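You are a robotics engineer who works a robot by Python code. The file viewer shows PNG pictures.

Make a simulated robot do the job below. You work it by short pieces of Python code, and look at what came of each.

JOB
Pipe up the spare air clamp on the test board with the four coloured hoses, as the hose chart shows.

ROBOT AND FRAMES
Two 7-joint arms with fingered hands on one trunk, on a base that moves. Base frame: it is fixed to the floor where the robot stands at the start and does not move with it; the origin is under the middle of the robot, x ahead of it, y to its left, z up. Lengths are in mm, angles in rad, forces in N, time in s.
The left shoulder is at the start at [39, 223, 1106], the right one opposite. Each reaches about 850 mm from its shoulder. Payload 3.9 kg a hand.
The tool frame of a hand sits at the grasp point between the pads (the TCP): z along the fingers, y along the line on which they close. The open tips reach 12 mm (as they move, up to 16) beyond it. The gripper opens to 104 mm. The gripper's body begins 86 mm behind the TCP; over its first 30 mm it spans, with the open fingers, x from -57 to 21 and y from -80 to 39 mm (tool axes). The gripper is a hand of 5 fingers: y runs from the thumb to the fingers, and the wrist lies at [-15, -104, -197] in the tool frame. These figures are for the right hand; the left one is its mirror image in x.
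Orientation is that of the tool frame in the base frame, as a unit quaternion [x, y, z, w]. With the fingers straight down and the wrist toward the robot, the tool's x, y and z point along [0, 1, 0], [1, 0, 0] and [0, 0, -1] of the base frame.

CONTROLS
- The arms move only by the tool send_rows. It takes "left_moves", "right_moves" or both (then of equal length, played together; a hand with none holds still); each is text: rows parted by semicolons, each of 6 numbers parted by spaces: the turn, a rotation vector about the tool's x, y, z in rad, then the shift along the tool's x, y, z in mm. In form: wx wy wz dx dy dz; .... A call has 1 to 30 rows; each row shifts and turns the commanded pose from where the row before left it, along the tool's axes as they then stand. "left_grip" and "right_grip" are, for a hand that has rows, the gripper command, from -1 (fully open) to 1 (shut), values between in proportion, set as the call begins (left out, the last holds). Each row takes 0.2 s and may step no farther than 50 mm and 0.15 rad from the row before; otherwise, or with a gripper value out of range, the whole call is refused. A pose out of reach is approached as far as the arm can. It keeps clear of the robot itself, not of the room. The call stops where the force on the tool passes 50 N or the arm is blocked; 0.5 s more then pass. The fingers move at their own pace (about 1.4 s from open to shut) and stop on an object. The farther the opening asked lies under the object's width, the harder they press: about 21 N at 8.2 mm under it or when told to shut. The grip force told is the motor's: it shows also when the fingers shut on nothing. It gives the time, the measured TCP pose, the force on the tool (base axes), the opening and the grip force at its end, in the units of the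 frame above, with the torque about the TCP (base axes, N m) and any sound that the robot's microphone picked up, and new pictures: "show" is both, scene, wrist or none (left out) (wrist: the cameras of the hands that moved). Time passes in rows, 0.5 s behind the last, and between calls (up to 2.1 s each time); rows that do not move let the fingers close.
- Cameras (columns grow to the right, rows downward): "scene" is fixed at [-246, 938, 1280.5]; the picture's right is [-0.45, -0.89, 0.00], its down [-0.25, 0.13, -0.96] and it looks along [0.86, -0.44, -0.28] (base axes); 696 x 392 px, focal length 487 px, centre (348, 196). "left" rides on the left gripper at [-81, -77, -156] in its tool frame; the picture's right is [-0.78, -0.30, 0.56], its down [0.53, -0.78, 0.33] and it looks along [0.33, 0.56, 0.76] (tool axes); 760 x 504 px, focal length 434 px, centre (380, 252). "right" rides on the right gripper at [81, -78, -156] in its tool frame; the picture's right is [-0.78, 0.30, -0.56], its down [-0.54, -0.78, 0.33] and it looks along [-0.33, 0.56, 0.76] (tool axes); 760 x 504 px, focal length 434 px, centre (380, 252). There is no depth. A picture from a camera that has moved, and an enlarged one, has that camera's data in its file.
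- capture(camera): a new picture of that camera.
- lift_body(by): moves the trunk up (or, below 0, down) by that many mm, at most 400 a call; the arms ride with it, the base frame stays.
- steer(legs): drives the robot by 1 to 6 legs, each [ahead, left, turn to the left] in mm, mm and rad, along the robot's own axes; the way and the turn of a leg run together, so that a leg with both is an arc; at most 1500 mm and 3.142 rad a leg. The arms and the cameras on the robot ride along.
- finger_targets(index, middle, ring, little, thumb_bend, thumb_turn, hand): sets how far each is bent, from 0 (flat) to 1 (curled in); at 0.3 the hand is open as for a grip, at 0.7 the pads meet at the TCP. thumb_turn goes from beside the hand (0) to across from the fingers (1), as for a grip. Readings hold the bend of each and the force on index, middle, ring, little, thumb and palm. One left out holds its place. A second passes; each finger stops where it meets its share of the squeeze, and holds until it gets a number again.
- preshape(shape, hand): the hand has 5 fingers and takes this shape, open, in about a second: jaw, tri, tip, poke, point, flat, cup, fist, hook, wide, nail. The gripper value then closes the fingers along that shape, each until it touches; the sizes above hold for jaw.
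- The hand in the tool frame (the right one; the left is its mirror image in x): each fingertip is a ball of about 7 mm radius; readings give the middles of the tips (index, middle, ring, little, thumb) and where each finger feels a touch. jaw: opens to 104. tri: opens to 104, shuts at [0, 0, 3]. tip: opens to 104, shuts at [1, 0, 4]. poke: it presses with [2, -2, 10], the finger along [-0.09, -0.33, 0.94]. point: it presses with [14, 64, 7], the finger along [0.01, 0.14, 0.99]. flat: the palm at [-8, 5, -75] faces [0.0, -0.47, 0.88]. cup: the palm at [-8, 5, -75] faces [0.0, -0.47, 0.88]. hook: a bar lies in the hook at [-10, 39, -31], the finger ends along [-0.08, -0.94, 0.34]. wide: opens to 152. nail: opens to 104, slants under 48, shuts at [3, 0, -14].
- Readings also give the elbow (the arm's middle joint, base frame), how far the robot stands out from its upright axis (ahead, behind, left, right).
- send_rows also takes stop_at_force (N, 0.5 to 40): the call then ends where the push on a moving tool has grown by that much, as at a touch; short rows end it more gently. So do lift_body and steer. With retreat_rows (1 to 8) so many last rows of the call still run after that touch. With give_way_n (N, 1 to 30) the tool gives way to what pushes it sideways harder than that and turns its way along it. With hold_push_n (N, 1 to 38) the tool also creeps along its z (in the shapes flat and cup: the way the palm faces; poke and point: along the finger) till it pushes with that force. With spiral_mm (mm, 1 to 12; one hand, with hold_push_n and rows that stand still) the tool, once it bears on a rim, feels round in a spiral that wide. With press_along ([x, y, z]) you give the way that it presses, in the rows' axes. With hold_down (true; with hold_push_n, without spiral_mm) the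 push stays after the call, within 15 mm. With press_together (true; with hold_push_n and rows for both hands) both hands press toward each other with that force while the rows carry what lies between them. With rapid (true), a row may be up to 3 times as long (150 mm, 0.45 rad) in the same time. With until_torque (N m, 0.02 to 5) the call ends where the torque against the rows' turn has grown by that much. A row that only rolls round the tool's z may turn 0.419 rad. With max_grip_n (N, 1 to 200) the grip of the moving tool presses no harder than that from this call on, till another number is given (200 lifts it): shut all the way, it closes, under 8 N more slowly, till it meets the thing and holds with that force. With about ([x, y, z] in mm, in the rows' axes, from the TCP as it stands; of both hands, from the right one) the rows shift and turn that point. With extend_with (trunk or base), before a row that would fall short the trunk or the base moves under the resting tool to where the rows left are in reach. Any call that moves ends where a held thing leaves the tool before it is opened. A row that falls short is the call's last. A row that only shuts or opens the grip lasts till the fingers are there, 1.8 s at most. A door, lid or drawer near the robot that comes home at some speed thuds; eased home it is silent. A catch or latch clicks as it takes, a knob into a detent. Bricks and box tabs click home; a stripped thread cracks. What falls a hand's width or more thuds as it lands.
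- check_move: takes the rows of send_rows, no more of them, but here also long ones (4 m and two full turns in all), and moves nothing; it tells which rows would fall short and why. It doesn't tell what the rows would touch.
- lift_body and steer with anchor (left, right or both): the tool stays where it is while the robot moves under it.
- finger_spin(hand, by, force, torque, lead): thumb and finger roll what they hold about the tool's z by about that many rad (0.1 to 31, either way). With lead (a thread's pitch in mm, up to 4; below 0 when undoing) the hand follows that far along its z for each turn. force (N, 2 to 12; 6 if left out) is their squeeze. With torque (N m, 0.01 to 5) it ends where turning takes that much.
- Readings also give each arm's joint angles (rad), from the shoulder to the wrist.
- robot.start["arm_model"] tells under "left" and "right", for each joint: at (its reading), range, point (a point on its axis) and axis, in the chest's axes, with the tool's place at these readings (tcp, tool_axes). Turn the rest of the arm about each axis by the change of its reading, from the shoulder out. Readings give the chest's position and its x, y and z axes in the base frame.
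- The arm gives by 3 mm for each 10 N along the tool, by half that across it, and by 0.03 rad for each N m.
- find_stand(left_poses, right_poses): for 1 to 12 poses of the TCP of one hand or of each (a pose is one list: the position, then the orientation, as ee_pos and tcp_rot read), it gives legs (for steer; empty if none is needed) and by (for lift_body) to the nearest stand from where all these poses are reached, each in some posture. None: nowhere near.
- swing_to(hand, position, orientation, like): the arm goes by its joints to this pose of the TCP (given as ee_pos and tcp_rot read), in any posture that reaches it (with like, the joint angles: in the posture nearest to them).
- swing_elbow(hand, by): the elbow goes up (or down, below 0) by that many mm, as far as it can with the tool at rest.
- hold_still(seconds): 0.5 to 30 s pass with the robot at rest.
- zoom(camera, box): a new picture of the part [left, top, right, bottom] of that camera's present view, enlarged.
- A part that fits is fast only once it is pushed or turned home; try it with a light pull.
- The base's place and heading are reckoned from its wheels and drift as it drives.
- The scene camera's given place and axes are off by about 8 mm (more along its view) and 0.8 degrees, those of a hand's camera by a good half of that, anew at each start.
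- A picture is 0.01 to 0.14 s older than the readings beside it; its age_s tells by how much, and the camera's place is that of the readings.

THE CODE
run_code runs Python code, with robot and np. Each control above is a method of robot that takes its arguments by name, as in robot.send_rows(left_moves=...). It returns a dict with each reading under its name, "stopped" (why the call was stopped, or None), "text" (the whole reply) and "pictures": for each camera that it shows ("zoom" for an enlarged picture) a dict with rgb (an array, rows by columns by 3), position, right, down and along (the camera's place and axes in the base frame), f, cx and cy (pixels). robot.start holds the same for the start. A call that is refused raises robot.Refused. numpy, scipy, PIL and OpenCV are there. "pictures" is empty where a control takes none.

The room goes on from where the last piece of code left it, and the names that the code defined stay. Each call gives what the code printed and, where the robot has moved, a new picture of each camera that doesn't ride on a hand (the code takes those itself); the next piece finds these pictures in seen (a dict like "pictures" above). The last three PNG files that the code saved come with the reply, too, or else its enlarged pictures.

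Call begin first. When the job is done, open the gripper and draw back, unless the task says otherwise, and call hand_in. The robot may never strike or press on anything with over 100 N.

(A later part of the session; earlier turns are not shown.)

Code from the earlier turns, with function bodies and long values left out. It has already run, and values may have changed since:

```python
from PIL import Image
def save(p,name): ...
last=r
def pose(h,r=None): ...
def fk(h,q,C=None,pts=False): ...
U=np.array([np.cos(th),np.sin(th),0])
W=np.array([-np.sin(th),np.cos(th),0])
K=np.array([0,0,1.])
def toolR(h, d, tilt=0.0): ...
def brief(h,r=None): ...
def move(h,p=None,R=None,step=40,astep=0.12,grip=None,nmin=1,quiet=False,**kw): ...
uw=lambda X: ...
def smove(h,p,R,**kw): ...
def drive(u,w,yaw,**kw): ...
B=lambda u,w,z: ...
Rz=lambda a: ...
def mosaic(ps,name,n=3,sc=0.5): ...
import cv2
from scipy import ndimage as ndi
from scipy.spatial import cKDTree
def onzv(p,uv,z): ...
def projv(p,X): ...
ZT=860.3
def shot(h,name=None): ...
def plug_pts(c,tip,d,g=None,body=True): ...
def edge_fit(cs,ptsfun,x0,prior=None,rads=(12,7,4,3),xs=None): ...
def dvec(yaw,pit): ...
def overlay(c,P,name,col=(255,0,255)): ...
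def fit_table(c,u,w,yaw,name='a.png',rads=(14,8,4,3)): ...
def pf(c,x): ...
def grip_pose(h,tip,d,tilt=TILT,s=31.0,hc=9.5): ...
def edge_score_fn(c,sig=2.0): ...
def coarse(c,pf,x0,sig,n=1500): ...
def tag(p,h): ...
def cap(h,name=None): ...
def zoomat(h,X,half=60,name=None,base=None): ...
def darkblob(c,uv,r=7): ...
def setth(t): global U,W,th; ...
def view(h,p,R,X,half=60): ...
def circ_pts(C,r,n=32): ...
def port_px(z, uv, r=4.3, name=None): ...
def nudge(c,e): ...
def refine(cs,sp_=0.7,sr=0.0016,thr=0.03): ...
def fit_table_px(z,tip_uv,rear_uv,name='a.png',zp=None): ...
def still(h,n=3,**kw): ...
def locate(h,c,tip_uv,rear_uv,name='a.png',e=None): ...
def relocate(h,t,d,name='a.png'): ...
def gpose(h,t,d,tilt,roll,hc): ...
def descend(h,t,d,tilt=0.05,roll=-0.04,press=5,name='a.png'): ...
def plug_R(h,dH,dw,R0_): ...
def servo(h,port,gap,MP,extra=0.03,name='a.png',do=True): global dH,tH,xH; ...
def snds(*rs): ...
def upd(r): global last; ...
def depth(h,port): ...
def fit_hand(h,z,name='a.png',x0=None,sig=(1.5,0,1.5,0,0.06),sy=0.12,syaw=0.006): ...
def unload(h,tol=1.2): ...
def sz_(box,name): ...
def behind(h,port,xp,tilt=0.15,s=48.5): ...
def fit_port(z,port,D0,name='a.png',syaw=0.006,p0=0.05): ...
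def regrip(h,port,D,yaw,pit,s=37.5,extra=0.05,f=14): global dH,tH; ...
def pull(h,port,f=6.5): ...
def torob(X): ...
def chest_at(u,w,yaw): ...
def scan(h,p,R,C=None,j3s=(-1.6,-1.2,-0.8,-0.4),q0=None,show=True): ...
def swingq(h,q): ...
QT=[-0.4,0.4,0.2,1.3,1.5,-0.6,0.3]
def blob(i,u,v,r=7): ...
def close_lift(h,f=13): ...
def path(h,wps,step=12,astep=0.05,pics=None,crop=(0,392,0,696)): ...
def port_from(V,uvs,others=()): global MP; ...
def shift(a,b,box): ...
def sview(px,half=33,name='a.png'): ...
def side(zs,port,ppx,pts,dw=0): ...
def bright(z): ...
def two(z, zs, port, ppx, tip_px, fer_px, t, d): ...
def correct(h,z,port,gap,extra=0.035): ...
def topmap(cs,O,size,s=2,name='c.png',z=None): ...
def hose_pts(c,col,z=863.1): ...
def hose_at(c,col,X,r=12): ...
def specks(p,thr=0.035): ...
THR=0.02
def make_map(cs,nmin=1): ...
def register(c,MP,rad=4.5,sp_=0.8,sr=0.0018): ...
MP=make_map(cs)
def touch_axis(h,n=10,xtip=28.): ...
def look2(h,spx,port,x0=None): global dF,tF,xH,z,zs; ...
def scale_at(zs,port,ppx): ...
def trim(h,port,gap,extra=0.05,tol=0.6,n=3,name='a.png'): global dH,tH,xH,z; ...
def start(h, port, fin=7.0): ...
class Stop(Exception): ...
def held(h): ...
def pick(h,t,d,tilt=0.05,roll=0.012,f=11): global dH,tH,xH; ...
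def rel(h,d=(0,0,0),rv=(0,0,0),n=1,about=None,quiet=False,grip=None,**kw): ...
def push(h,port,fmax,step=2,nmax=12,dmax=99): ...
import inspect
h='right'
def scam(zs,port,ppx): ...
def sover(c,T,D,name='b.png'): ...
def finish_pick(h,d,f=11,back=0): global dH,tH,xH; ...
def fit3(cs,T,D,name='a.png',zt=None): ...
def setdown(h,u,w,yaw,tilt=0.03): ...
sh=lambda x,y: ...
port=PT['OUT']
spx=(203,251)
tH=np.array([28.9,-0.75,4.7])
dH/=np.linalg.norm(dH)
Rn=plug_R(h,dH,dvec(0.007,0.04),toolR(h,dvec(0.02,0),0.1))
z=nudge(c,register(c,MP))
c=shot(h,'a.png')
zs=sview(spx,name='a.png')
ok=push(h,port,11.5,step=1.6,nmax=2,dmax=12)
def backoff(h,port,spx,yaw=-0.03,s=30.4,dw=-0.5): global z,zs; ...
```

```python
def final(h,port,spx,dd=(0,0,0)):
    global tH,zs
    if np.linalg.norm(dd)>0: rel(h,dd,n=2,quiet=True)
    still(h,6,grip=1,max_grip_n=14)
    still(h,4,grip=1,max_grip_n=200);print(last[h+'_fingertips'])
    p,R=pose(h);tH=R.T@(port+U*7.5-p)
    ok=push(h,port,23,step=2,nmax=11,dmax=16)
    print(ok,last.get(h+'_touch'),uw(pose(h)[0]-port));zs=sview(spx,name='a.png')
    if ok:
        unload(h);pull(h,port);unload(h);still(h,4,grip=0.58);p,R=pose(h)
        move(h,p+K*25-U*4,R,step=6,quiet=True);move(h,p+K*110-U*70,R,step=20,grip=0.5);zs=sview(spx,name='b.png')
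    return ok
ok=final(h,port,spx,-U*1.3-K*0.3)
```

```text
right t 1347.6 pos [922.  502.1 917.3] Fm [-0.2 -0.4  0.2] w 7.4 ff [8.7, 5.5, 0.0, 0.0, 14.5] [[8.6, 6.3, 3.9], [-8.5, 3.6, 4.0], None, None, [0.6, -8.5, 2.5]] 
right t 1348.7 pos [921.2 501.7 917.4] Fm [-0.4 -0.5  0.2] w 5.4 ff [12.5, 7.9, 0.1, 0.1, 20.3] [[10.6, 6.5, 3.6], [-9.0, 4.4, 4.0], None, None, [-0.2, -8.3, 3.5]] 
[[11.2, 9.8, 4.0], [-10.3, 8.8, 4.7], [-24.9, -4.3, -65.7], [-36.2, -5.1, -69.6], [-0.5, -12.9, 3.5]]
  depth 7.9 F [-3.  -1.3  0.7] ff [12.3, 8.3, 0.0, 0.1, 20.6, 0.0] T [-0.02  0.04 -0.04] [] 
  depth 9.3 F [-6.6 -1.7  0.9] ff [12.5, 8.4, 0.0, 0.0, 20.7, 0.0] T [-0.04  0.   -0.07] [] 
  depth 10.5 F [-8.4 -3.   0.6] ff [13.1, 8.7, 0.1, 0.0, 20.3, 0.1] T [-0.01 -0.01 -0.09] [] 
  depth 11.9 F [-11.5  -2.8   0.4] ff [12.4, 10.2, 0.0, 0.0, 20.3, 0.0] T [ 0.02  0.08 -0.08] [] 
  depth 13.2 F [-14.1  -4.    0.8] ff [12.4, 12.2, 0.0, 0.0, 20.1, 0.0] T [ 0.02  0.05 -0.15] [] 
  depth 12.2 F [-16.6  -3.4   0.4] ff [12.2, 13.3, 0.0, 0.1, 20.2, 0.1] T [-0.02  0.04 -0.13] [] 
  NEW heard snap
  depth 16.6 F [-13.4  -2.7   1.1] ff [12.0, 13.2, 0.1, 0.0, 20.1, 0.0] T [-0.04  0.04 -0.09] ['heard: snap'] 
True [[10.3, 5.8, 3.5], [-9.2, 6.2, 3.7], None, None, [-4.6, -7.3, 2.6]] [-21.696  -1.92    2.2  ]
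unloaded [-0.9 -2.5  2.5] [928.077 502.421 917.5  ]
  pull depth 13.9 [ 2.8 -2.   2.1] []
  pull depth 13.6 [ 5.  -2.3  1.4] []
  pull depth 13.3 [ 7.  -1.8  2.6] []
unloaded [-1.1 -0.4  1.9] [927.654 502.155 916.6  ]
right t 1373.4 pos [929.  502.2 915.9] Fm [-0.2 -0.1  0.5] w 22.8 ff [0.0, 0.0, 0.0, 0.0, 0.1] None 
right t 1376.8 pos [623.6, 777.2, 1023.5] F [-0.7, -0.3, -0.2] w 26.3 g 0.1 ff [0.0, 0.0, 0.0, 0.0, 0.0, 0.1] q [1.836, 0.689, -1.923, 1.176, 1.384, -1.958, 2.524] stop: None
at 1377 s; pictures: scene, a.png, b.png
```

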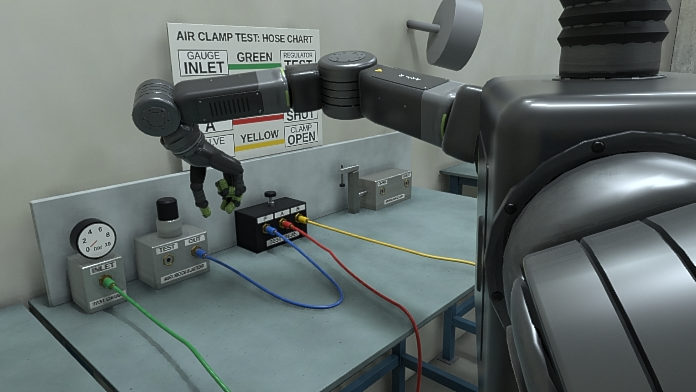

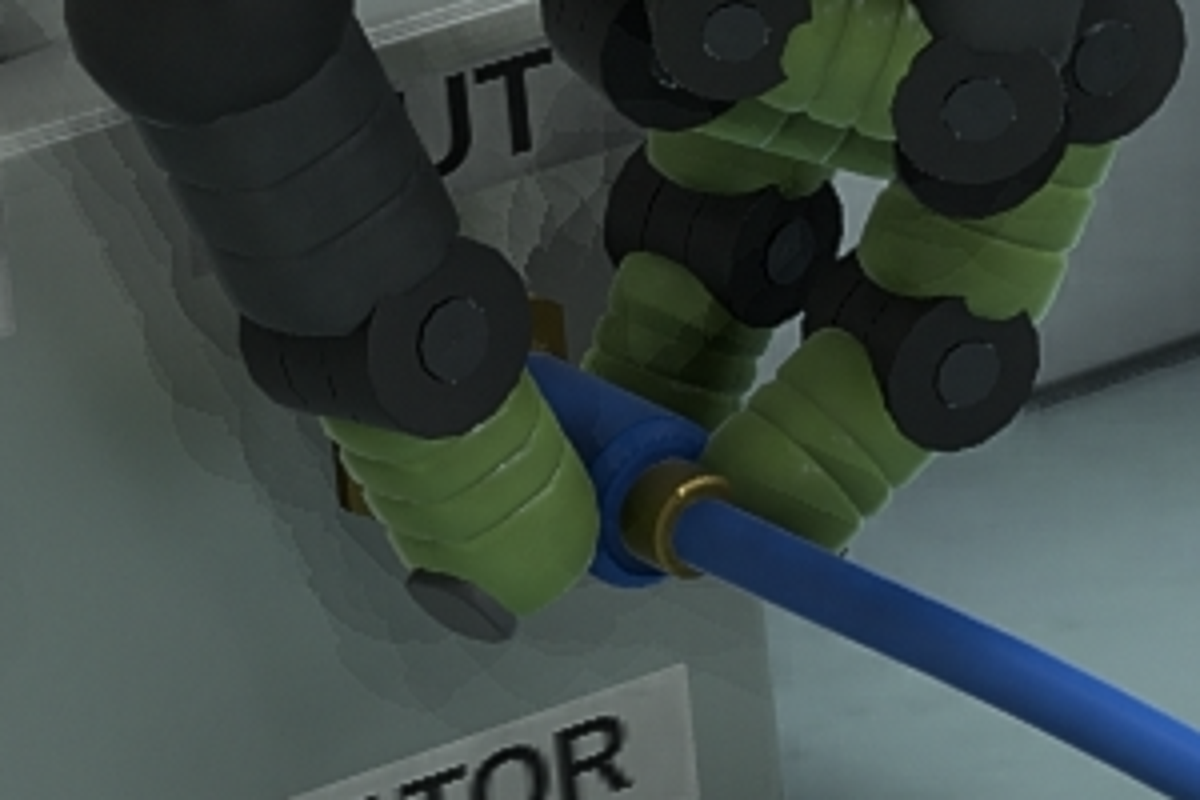

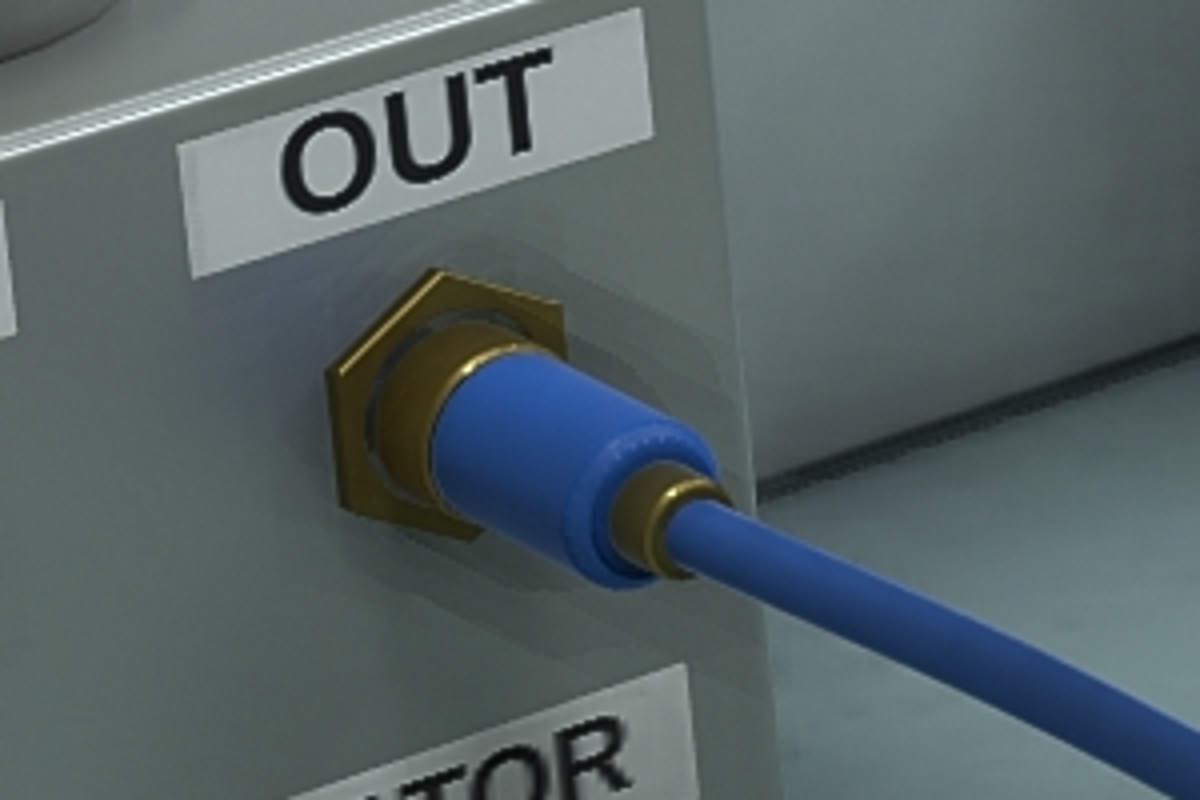

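```python
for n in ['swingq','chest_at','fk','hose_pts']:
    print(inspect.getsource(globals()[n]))
smove(h,B(700,400,1100),toolR(h,dvec(0.6,0),0.1),step=25,astep=0.08)
print(last['stands out'],last['left_joint angles'],uw(pose('left')[0]),last['chest position'],last['trunk travel left (down, up)'])
import re
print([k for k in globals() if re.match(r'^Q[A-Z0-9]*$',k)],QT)
```

```text
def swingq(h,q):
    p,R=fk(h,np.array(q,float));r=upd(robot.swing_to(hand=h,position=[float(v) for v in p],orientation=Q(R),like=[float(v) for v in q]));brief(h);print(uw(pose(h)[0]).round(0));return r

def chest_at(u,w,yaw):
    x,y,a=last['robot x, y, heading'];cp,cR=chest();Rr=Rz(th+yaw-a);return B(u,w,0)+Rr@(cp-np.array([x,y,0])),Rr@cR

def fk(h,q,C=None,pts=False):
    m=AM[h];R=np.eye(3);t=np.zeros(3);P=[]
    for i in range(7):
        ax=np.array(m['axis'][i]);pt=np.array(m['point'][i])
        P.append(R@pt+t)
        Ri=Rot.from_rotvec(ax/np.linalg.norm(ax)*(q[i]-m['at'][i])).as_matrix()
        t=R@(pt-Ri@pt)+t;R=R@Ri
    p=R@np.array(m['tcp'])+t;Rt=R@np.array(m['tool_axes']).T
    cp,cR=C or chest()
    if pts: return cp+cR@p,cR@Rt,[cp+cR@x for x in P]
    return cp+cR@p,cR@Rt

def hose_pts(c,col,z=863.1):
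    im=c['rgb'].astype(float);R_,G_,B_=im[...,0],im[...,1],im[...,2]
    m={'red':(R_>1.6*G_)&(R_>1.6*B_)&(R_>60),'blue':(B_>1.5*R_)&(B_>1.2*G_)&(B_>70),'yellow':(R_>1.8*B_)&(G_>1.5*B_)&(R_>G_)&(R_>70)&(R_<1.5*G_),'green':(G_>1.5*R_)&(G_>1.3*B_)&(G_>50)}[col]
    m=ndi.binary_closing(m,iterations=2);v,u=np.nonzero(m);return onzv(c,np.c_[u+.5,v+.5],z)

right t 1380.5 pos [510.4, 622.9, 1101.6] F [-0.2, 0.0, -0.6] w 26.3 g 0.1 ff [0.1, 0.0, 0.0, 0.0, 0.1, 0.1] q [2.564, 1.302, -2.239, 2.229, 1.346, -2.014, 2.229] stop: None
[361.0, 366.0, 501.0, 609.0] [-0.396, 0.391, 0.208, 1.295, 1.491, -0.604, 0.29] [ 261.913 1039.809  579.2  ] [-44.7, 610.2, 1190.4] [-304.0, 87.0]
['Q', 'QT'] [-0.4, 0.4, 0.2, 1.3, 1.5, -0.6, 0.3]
at 1381 s; pictures: scene
```

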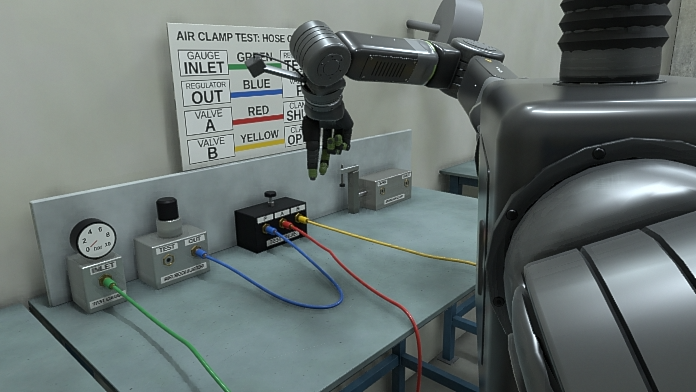

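```python
drive(-20,250,0.0)
print(uw(pose('right')[0]),uw(pose('left')[0]),uw(fk('right',np.array(QT))[0]))
o=scan('left',B(380,620,1100),toolR('left',dvec(-0.3,0),0.2))
def sweep(h,q1):
    q0=np.array(last[h+'_joint angles'])
    for s in np.linspace(0,1,7):
        p,R,P=fk(h,q0+(np.array(q1)-q0)*s,pts=True);print('  ',uw(p).round(0),'elbow',uw(P[3]).round(0),'wrist',uw(P[5]).round(0))
sweep('right',QT)
```

```text
base [-25. 250.   0.] -0.018 None [361.0, 366.0, 501.0, 609.0]
[ 310.876 -171.462 1100.3  ] [260.815 600.458 579.4  ] [ 251.303 -102.736  582.449]
0 [ 1.95  1.24 -1.6   2.2   1.19 -1.98  2.14] margin 0.03 elbow [ 121.  776. 1233.]
1 [ 1.95  1.24 -1.6   2.2  -1.96  1.98 -1.  ] margin 0.03 elbow [ 121.  776. 1233.]
2 [ 1.6   1.22 -1.2   2.2   1.1  -2.09  2.08] margin -0.09 elbow [ 134.  774. 1198.]
3 [ 1.6   1.22 -1.2   2.2  -2.04  2.1  -1.06] margin -0.09 elbow [ 134.  774. 1198.]
4 [ 1.27  1.13 -0.8   2.2   0.98 -2.24  1.98] margin -0.23 elbow [ 150.  763. 1154.]
5 [ 1.27  1.13 -0.8   2.2  -2.16  2.24 -1.16] margin -0.23 elbow [ 150.  763. 1154.]
6 [ 0.98  0.92 -0.4   2.2   0.68 -2.44  1.72] margin -0.44 elbow [ 180.  728. 1087.]
7 [ 0.98  0.92 -0.4   2.2  -2.46  2.44 -1.42] margin -0.44 elbow [ 180.  728. 1087.]
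   [ 311. -174. 1101.] elbow [  55. -284. 1265.] wrist [ 269.  -71. 1296.]
   [ 378.  -92. 1063.] elbow [ 124. -265. 1252.] wrist [ 329.  -42. 1275.]
   [ 420.   17. 1006.] elbow [ 181. -239. 1187.] wrist [ 382.  -16. 1225.]
   [440. 106. 952.] elbow [ 192. -209. 1084.] wrist [ 418.  -15. 1139.]
   [455. 127. 882.] elbow [ 139. -175.  979.] wrist [ 414.  -52. 1010.]
   [427.  52. 751.] elbow [  27. -139.  909.] wrist [ 324. -120.  850.]
   [ 251. -103.  582.] elbow [-117. -100.  907.] wrist [ 107. -195.  727.]
at 1385 s; pictures: scene
```

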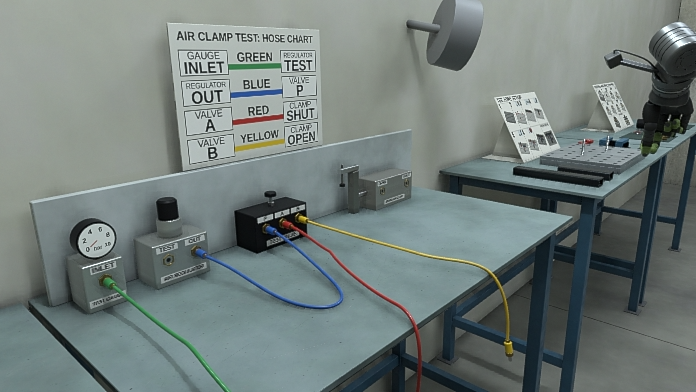

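```python
smove('right',B(300,-200,1120),pose('right')[1],step=25,quiet=True)
drive(-25,80,0.5)
QL=[1.7,1.35,-1.5,1.9,1.05,-1.7,1.8]
sweep('left',QL);print(uw(pose('right')[0]))
```

```text
base [-22.  84.   0.] 0.517 None [350.0, 367.0, 501.0, 615.0]
   [ 47. 525. 581.] elbow [-274.  345.  906.] wrist [-123.  537.  726.]
   [212. 518. 690.] elbow [-202.  432.  908.] wrist [ 39. 589. 813.]
   [285. 510. 788.] elbow [-144.  509.  950.] wrist [141. 608. 929.]
   [298. 531. 863.] elbow [-113.  566. 1019.] wrist [ 186.  609. 1041.]
   [272. 585. 928.] elbow [-114.  599. 1096.] wrist [ 187.  606. 1133.]
   [216. 653. 992.] elbow [-144.  610. 1161.] wrist [ 156.  607. 1202.]
   [ 135.  708. 1048.] elbow [-193.  603. 1199.] wrist [ 106.  610. 1247.]
[ 483.855 -148.815 1121.5  ]
at 1390 s; pictures: scene
```

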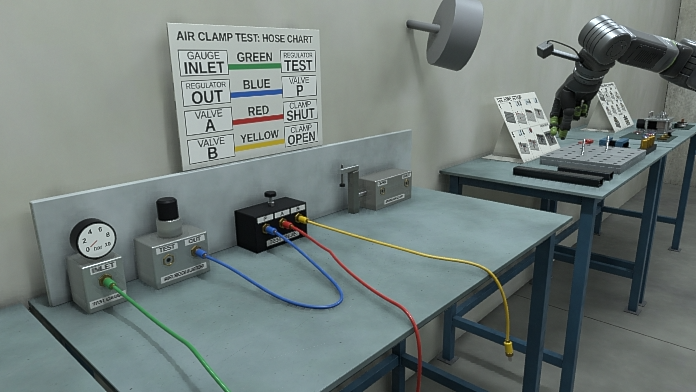

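```python
swingq('left',QL)
drive(-25,175,-0.55)
sweep('right',QT);print(uw(pose('left')[0]))
```

```text
left t 1394.0 pos [-125.9, 710.5, 1047.0] F [0.4, -1.1, -0.7] w 25.8 g 0.0 ff [0.0, 0.1, 0.0, 0.0, 0.0, 0.0] q [1.562, 1.351, -1.349, 1.911, 1.021, -1.724, 1.794] stop: None
[ 136.  709. 1047.]
base [-25. 178.   0.] -0.576 None [473.0, 365.0, 606.0, 614.0]
   [   1. -384. 1121.] elbow [-277. -310. 1265.] wrist [  20. -275. 1316.]
   [ 101. -367. 1096.] elbow [-209. -332. 1275.] wrist [  89. -283. 1303.]
   [ 209. -303. 1037.] elbow [-133. -350. 1223.] wrist [ 161. -283. 1255.]
   [ 287. -223.  971.] elbow [ -90. -340. 1118.] wrist [ 205. -292. 1168.]
   [ 319. -194.  897.] elbow [-107. -288.  998.] wrist [ 193. -318. 1034.]
   [ 259. -236.  762.] elbow [-185. -193.  914.] wrist [  81. -329.  862.]
   [  13. -274.  584.] elbow [-296.  -74.  909.] wrist [-157. -274.  729.]
[ 602.929  319.963 1047.5  ]
at 1398 s; pictures: scene
```

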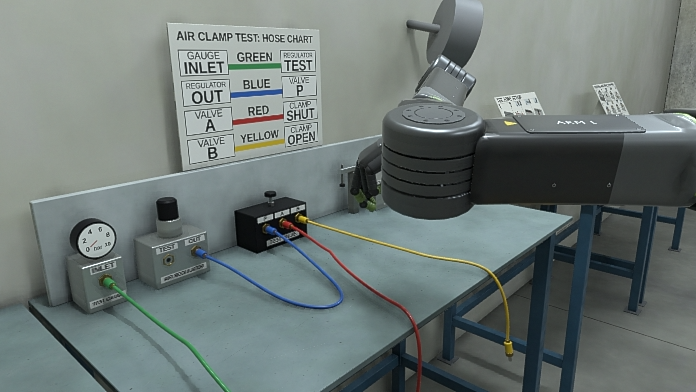

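```python
swingq('right',QT)
h='left'
drive(195,175,-0.55)
cs=[]
for u,w,z_,yaw in ((800,560,1060,-0.5),(640,690,1030,-0.3),(560,720,1000,-0.3)):
    if smove(h,B(u,w,z_),toolR(h,dvec(yaw,0),0.1),step=25,astep=0.08,quiet=True) is None: continue
    upd(robot.hold_still(seconds=0.7));cs.append(shot(h))
brief(h); mosaic(cs,'a.png',n=2,sc=0.8)
```

```text
right t 1405.7 pos [111.0, -250.7, 585.6] F [0.2, 0.1, -0.5] w 26.3 g 0.0 ff [0.0, 0.1, 0.0, 0.0, 0.0, 0.0] q [-0.393, 0.382, 0.227, 1.292, 1.491, -0.623, 0.279] stop: None
[  14. -274.  586.]
base [193. 172.   0.] -0.557 None [473.0, 364.0, 607.0, 504.0]
NOT MOVED left hand would fall short: row 2 (row 2: joint 2 at its end (1 is at the shoulder); short by 10.0 mm and 0.0 rad; another posture of the arm reaches the last pose; with extend_with the robot looks for a place from which the rows are in reach)
left fingertips at the last pose, as now bent (base frame): [[274.0, 894.0, 996.0], [257.0, 892.0, 995.0], [237.0, 864.0, 1053.0], [225.0, 862.0, 1058.0], [268.0, 852.0, 996.0]]
left t 1415.2 pos [350.2, 872.3, 1031.2] F [-0.2, -0.2, 1.0] w 25.6 g 0.1 ff [0.1, 0.1, 0.0, 0.0, 0.0, 0.1] q [1.576, 2.316, -1.438, 2.077, 0.991, -1.58, 1.593] stop: None
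at 1416 s; pictures: scene, a.png
```

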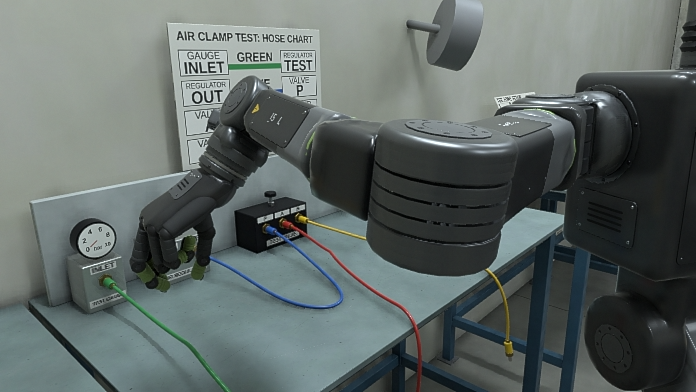

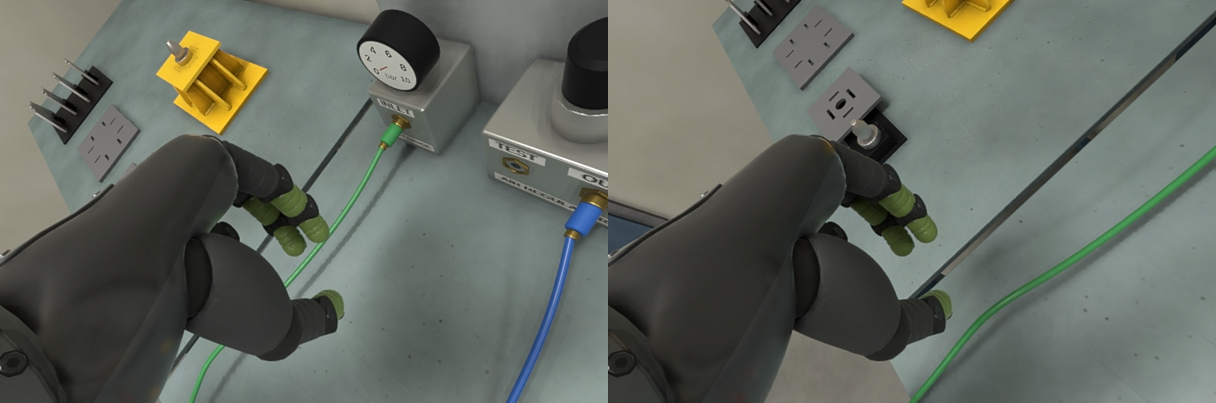

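```python
smove(h,B(660,540,1050),toolR(h,dvec(-0.3,0),0.1),step=25,astep=0.08,quiet=True)
drive(180,340,-0.45)
cs=[]
for u,w,z_,yaw in ((800,620,1020,-0.5),(560,740,1000,-0.6),(500,740,980,-1.0)):
    if smove(h,B(u,w,z_),toolR(h,dvec(yaw,0),0.05),step=25,astep=0.08,quiet=True) is None: continue
    upd(robot.hold_still(seconds=0.7));cs.append(shot(h))
brief(h);mosaic(cs,'a.png',n=2,sc=0.8)
```

```text
base [179. 340.   0.] -0.445 None [313.0, 365.0, 618.0, 504.0]
NOT MOVED left hand would fall short: row 1, 2 (row 1: joint 4 at its end (1 is at the shoulder); short by 34.0 mm and 0.209 rad; the last pose is in reach with the trunk moved by -150.0 mm; with extend_with the robot looks for a place from which the rows are in reach)
left fingertips at the last pose, as now bent (base frame): [[220.0, 880.0, 976.0], [206.0, 890.0, 975.0], [174.0, 879.0, 1034.0], [165.0, 885.0, 1040.0], [189.0, 852.0, 977.0]]
left t 1426.9 pos [260.9, 892.8, 999.5] F [-0.2, 1.0, -0.3] w 25.6 g 0.0 ff [0.0, 0.0, 0.0, 0.0, 0.1, 0.0] q [1.161, 2.244, -1.323, 2.508, 0.995, -1.396, 1.869] stop: None
at 1427 s; pictures: scene, a.png
```

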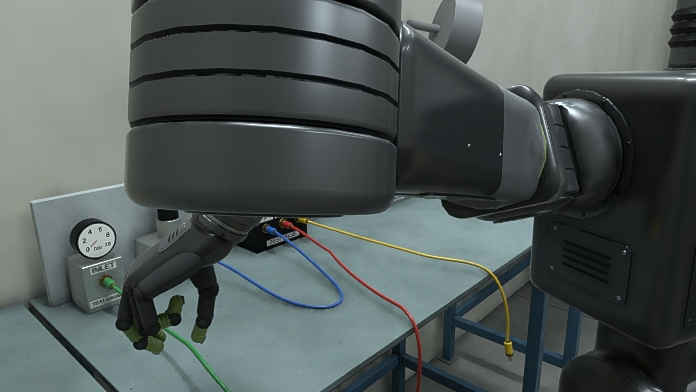

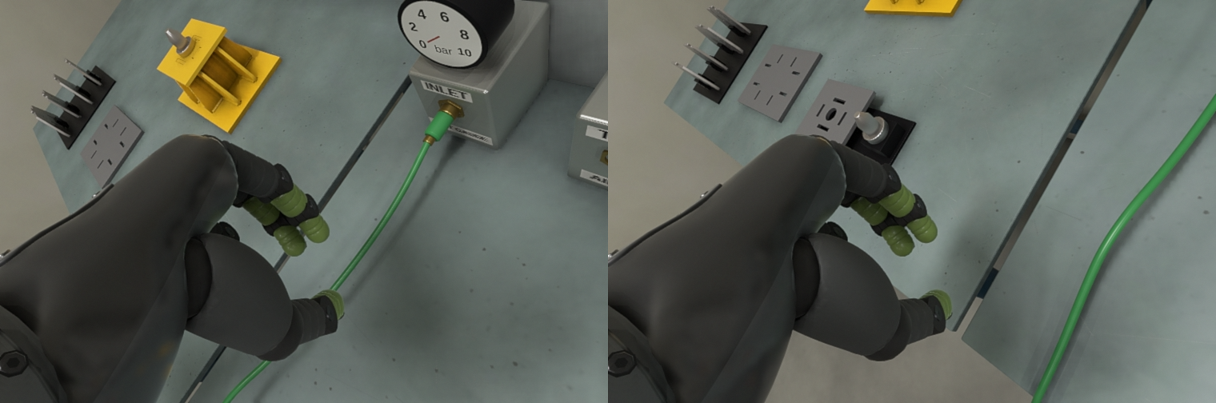

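```python
print('elbow',uw(np.array(last['left_elbow'])))
def match2d(c,M,rng_=25,ths=np.arange(-0.05,0.0501,0.002)):
    X=onzv(c,specks(c,THR),ZT);X=X[np.linalg.norm(X-c['position'],axis=1)<400][:,:2];c0=X.mean(0);best=(0,)
    for a in ths:
        Xr=(X-c0)@Rz(a)[:2,:2].T+c0;D=(M[None,:,:2]-Xr[:,None]).reshape(-1,2);D=D[np.linalg.norm(D,axis=1)<rng_]
        if len(D)<3: continue
        T=cKDTree(D);n=np.array([len(k) for k in T.query_ball_point(D,0.8)]);k=n.argmax()
        if n[k]>best[0]: best=(n[k],a,D[T.query_ball_point(D[k],0.8)].mean(0),len(X))
    return best,c0
print(match2d(cs[0],MP))
topmap(cs,B(720,700,ZT+3),(400,520),s=1.7,name='a.png')
for bs in ((180,340,-0.45),(195,230,-0.35),(195,200,-0.55),(150,260,-0.3)):
    print(bs);scan(h,B(535,700,875),toolR(h,dvec(0,0),0.0),C=chest_at(*bs),j3s=(-1.6,-1.2),q0=[1.2,1.9,-1.4,2.1,1.0,-1.4,1.8])
```

```text
elbow [ 257.001  848.778 1277.2  ]
((np.int64(26), np.float64(0.016000000000000056), array([-16.789,  13.806]), 66), array([576.683, 861.182]))
(180, 340, -0.45)
0 [ 1.04  1.74 -1.6   2.4   0.96 -1.73  2.8 ] margin 0.11 elbow [ 405.  839. 1211.]
1 [ 0.59  1.76 -1.2   2.4   0.99 -1.66  2.85] margin 0.11 elbow [ 417.  832. 1232.]
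(195, 230, -0.35)
0 [ 1.    1.9  -1.6   2.25  0.88 -1.48  2.49] margin 0.27 elbow [ 325.  754. 1241.]
1 [ 0.46  1.94 -1.2   2.25  0.93 -1.32  2.61] margin 0.27 elbow [ 359.  738. 1286.]
(195, 200, -0.55)
0 [ 0.51  2.18 -1.6   2.23  0.85 -0.99  2.7 ] margin 0.29 elbow [ 402.  660. 1344.]
1 [-0.39  2.28 -1.2   2.23  0.64 -0.57  3.32] margin -0.32 elbow [ 535.  555. 1372.]
(150, 260, -0.3)
0 [ 1.16  1.67 -1.6   2.14  0.92 -1.65  2.46] margin 0.35 elbow [ 317.  783. 1197.]
1 [ 0.73  1.68 -1.2   2.14  0.94 -1.62  2.49] margin 0.38 elbow [ 323.  781. 1209.]
at 1427 s; pictures: a.png
```

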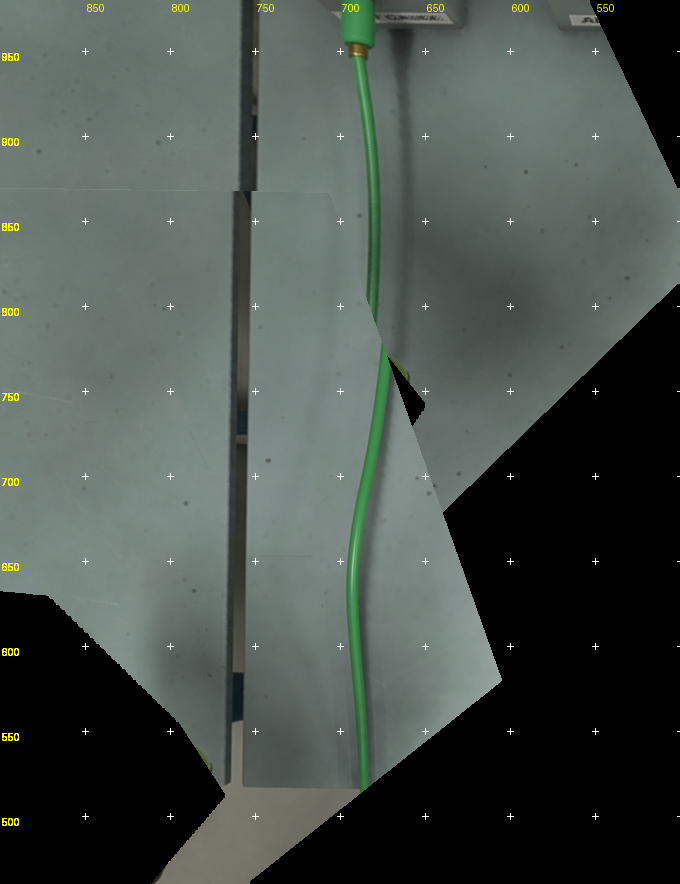

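```python
smove(h,B(660,640,1010),toolR(h,dvec(-0.3,0),0.05),step=20,astep=0.08,quiet=True)
drive(200,230,-0.35)
setth(0.357)
upd(robot.preshape(shape='nail',hand=h));still(h,5,grip=0.6);print(last['left_fingertips'])
cs=[]
for u,w,z_,yaw in ((600,700,980,-0.2),(530,690,930,0.0)):
    if smove(h,B(u,w,z_),toolR(h,dvec(yaw,0),0.0),step=20,astep=0.08,quiet=True) is None: continue
    upd(robot.hold_still(seconds=0.7));cs.append(shot(h))
brief(h);print(uw(np.array(last['left_elbow'])));mosaic(cs,'a.png',n=2,sc=1)
```

```text
NOT MOVED left hand would fall short: row 3 (row 3: joint 6 at its end (1 is at the shoulder); short by 12.0 mm and 0.035 rad; another posture of the arm reaches the last pose; with extend_with the robot looks for a place from which the rows are in reach)
left fingertips at the last pose, as now bent (base frame): [[393.0, 854.0, 1007.0], [376.0, 852.0, 1006.0], [359.0, 824.0, 1065.0], [348.0, 822.0, 1070.0], [388.0, 812.0, 1007.0]]
base [199. 231.   0.] -0.351 None [312.0, 365.0, 589.0, 504.0]
left t 1432.4 pos [ 536.7  673.1 1001.3] Fm [-0.   0.   0.2] w 20.1 ff [0.1, 0.1, 0.0, 0.1, 0.0] None 
[[-3.6, 17.2, -13.1], [9.0, -3.7, -47.2], [25.0, -6.7, -55.6], [35.5, -8.1, -62.8], [-1.3, -18.3, -14.4]]
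left t 1437.2 pos [255.7, 831.7, 930.0] F [0.3, 0.3, 0.0] w 20.1 g 0.1 ff [0.0, 0.0, 0.0, 0.1, 0.0, 0.1] q [1.026, 1.986, -1.424, 2.361, 1.005, -1.62, 2.421] stop: None
[ 304.881  760.185 1256.6  ]
at 1437 s; pictures: scene, a.png
```

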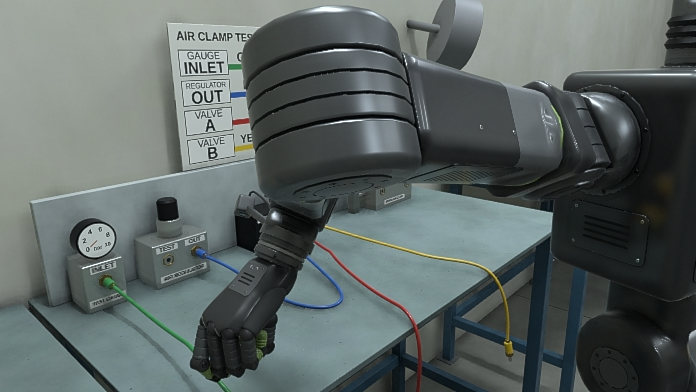

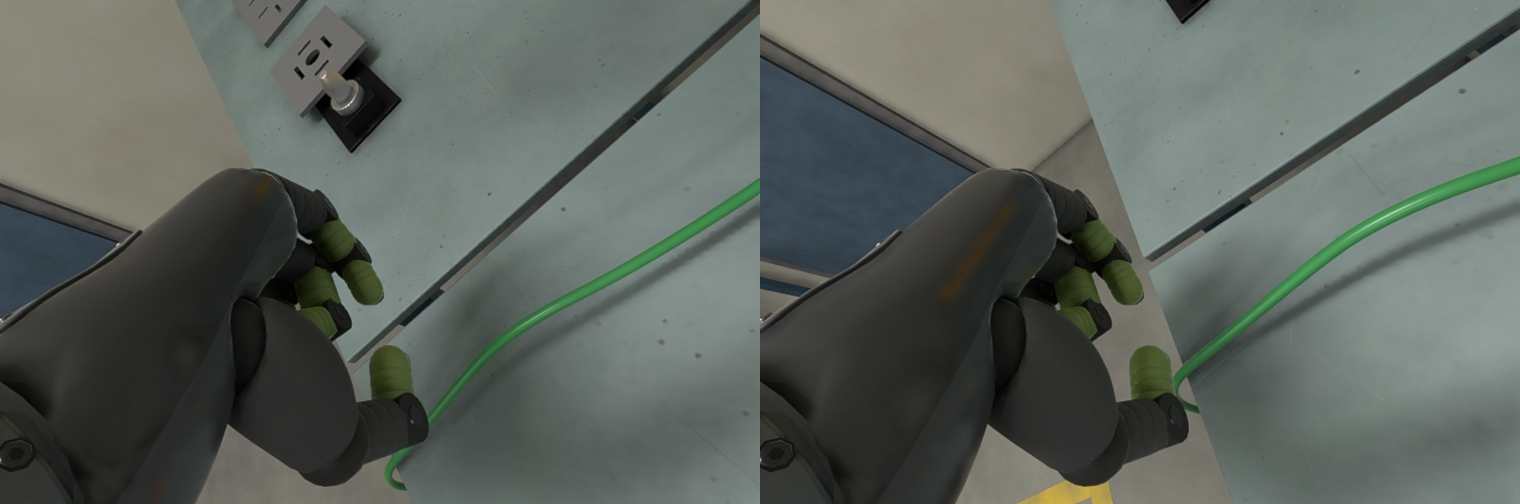

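```python
from skimage.morphology import skeletonize
```

```text
Traceback (most recent call last):
  File "code203", line 1, in <module>
    from skimage.morphology import skeletonize
ModuleNotFoundError: No module named 'skimage'
at 1437 s; pictures: none, as the robot has not moved
```

```python
def hmask(c,col):
    im=cv2.GaussianBlur(c['rgb'].astype('f4'),(0,0),0.8);R_,G_,B_=im[...,0],im[...,1],im[...,2]
    m={'red':(R_>1.6*G_)&(R_>1.6*B_)&(R_>50),'blue':(B_>1.5*R_)&(B_>1.2*G_)&(B_>70),'yellow':(R_>1.8*B_)&(G_>1.5*B_)&(R_>1.05*G_)&(R_>70)&(R_<1.5*G_),'green':(G_>1.45*R_)&(G_>1.25*B_)&(G_>45)}[col]
    return ndi.binary_fill_holes(ndi.binary_closing(m,iterations=3))
def hose3d(cs,col,us,wr,zr=(860,925)):
    S_=[]
    for c in cs:
        m=hmask(c,col);S_.append((ndi.distance_transform_edt(m)-ndi.distance_transform_edt(~m)).astype('f4'))
    out=[]
    for u in us:
        ww,zz=np.meshgrid(np.arange(*wr,0.4),np.arange(*zr,0.4));P_=U*u+ww.reshape(-1,1)*W+zz.reshape(-1,1)*K;sc=0;each=[]
        for c,s in zip(cs,S_):
            uv=projv(c,P_);v=ndi.map_coordinates(s,[uv[:,1]-.5,uv[:,0]-.5],order=1,cval=-50)*((P_-c['position'])@c['along'])/c['f'];each.append(v)
        each=np.array(each);sc=-((3.2-np.clip(each,-4,3.2))**2).sum(0);k=sc.argmax();out.append(P_[k]);print(uw(P_[k]).round(1),each[:,k].round(1))
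    return np.array(out)
smove(h,B(545,760,960),toolR(h,dvec(-0.35,0),0.0),step=20,astep=0.08,quiet=True);upd(robot.hold_still(seconds=0.7));cs.append(shot(h,'a.png'))
H=hose3d(cs,'green',[520,530,540,550,570,600,630,660,700],(650,710))
```

```text
[520. 694. 862.] [0.7 2.8 1.4]
[530.  689.6 874.4] [0.5 1.8 1.3]
[540.  686.  892.4] [-2.2  2.6 -1.4]
[550.  694.8 868.8] [1.9 1.2 1.9]
[570.  691.2 890.4] [2.6 2.6 2.9]
[600.  692.8 900.4] [2.6 2.6 3.6]
[630.  691.6 909.2] [2.4 2.4 3.3]
[660.  690.  903.2] [2.1 1.9 2.2]
[700.  694.8 860. ] [  3.4 -21.2 -23.3]
at 1440 s; pictures: scene, a.png
```

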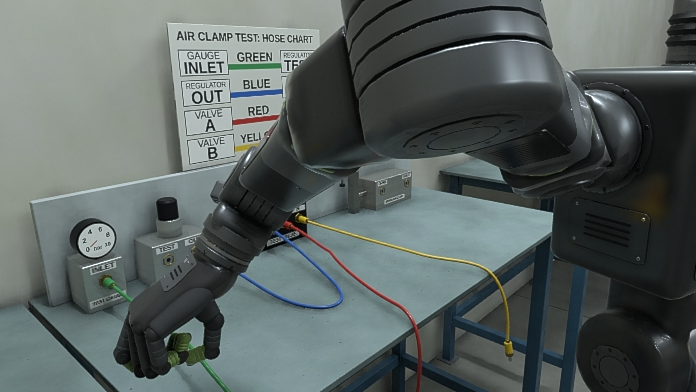

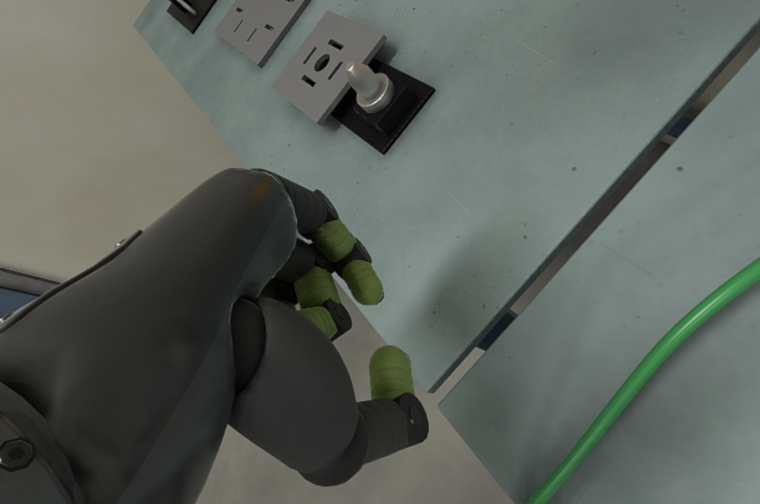

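```python
R0=toolR(h,dvec(0,0),0.15)
smove(h,B(598,692.5,935),R0,step=15,astep=0.06,quiet=True,grip=0.55);move(h,B(600,692.5,875),R0,step=6,quiet=True,stop_at_force=3)
upd(robot.hold_still(seconds=0.5));c=shot(h);save(zoomat(h,pose(h)[0]+K*20,90,None,c),'a.png')
```

```text
at 1446 s; pictures: scene, a.png
```

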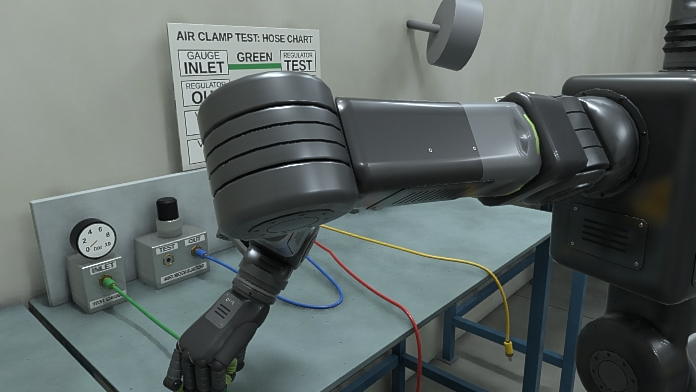

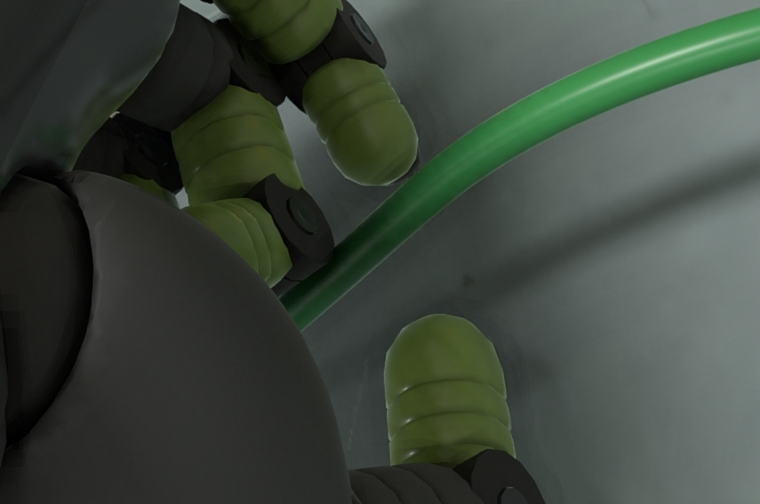

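```python
still(h,8,grip=1,max_grip_n=8);print(last['left_fingertips'])
z1=zoomat(h,pose(h)[0]+K*20,90)
rel(h,K*50+U*3,n=8,stop_at_force=4);upd(robot.hold_still(seconds=0.5))
z2=zoomat(h,pose(h)[0]+K*20,90);mosaic([z1,z2],'a.png',n=2,sc=1)
```

```text
left t 1448.7 pos [598.8 692.2 875.1] Fm [-0.  -0.   0.1] w 0.0 ff [0.1, 0.1, 0.0, 0.0, 0.1] None 
[[-3.9, 4.4, -12.7], [8.1, -2.8, -54.9], [25.4, -7.1, -62.3], [35.3, -7.2, -67.5], [-2.5, -5.5, -14.2]]
left t 1451.6 pos [603.7 691.4 925.2] F [-0.1 -0.6 -0.3] w 0.0 ff [0.1, 0.0, 0.1, 0.1, 0.1]
at 1453 s; pictures: scene, a.png
```

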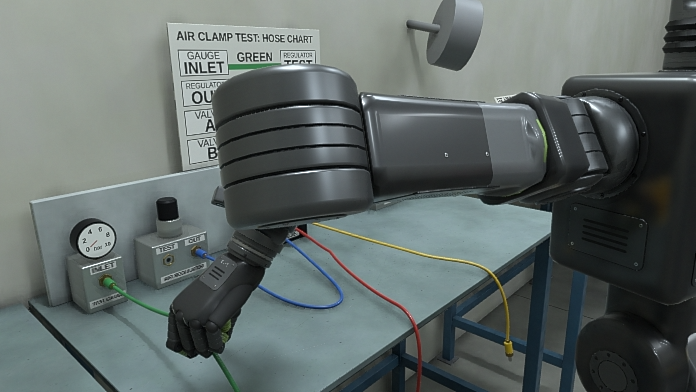

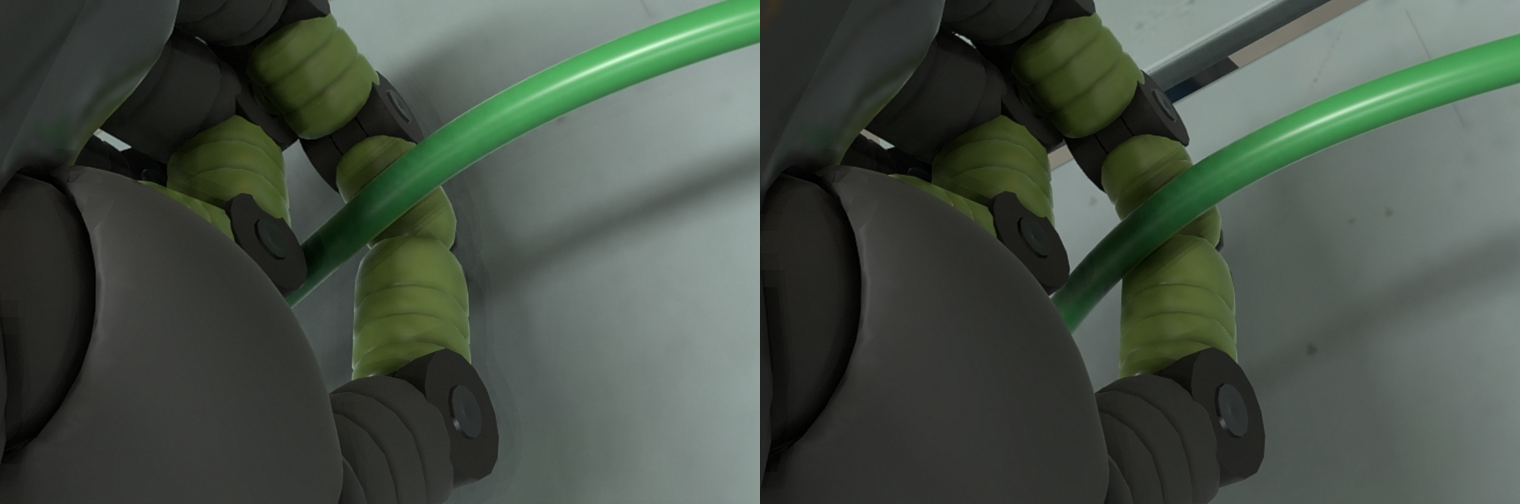

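```python
def path2(h,wps,step=10,astep=0.05,f=4,crop=(0,392,0,450),name='a.png'):
    ims=[]
    for u,w,z_,yaw,tilt in wps:
        r=smove(h,B(u,w,z_),toolR(h,dvec(yaw,0),tilt),step=step,astep=astep,quiet=True,**({'stop_at_force':f} if f else {}))
        if r is None or r['stopped']: break
        print((u,w,z_),uw(np.array(last[h+'_force'])).round(1))
        ims.append(robot.capture(camera='scene')['pictures']['scene']['rgb'][crop[0]:crop[1],crop[2]:crop[3]])
    brief(h)
    while len(ims)%2: ims.append(np.zeros_like(ims[0]))
    if ims: Image.fromarray(np.vstack([np.hstack(ims[i:i+2]) for i in range(0,len(ims),2)])).save(name)
path2(h,[(612,680,1000,0.0,0.1),(642,640,1070,0.1,0.1),(690,575,1140,0.3,0.15)])
c=shot(h,'b.png')
```

```text
(612, 680, 1000) [ 3.9  0.2 -2.7]
(642, 640, 1070) [ 4.7  0.8 -2.9]
(690, 575, 1140) [ 3.5  1.4 -5.6]
left t 1467.7 pos [445.4, 780.0, 1140.6] F [2.8, 2.5, -5.6] w 0.0 g 8.2 ff [0.0, 0.0, 0.0, 0.0, 0.0, 0.0] q [-0.22, 2.297, 0.225, 1.834, 1.789, -1.81, 2.62] stop: None
at 1469 s; pictures: scene, a.png, b.png
```

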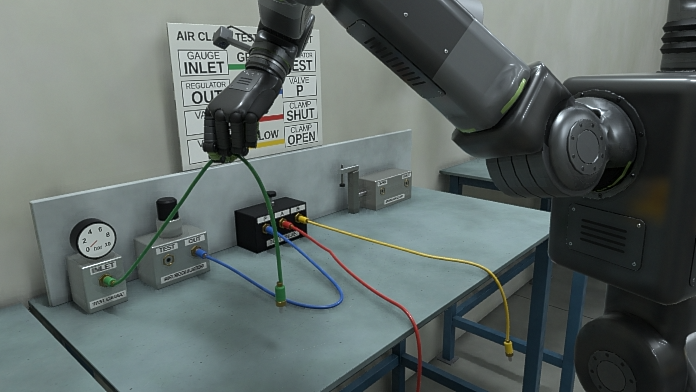

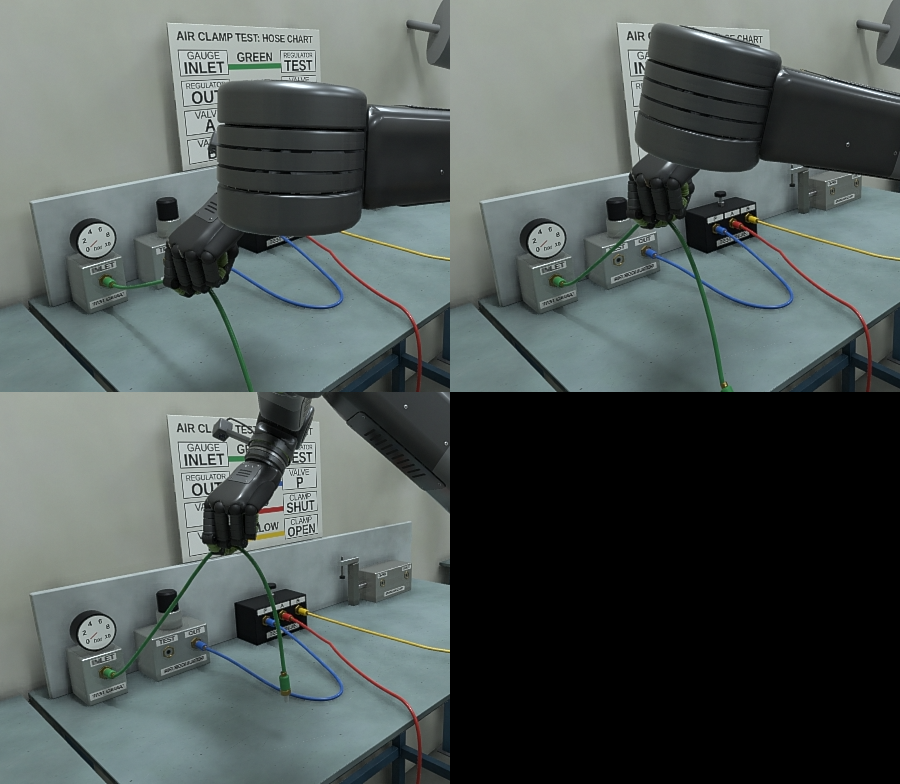

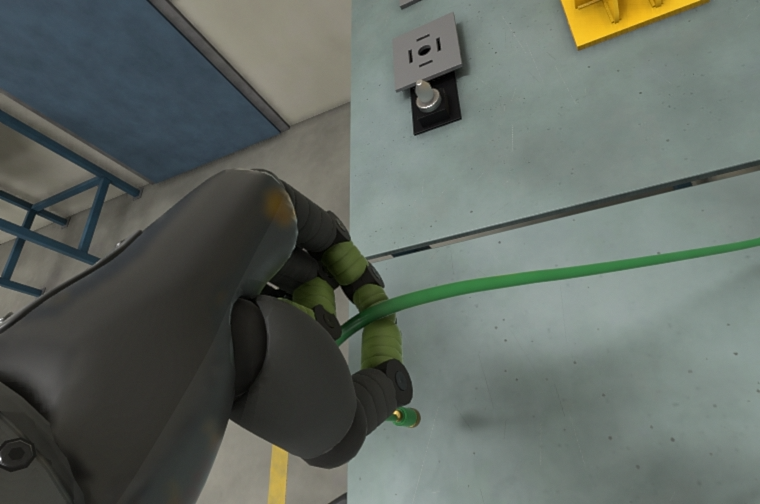

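```python
path2(h,[(715,560,1125,0.35,0.15),(745,530,1078,0.45,0.15),(745,575,1058,0.45,0.15),(730,630,1015,0.45,0.15)],step=8,f=0)
c=shot(h,'b.png')
```

```text
(715, 560, 1125) [ 1.1  0.1 -1. ]
(745, 530, 1078) [-0.2 -1.   0.6]
(745, 575, 1058) [-0.7  0.5 -1.5]
(730, 630, 1015) [-0.   0.4 -0.1]
left t 1481.6 pos [464.2, 845.7, 1015.3] F [-0.2, 0.4, -0.1] w 0.0 g 8.0 ff [0.0, 0.0, 0.0, 0.0, 0.0, 0.0] q [-0.541, 2.225, 0.147, 1.669, 1.684, -1.569, 2.721] stop: None
at 1483 s; pictures: scene, a.png, b.png
```

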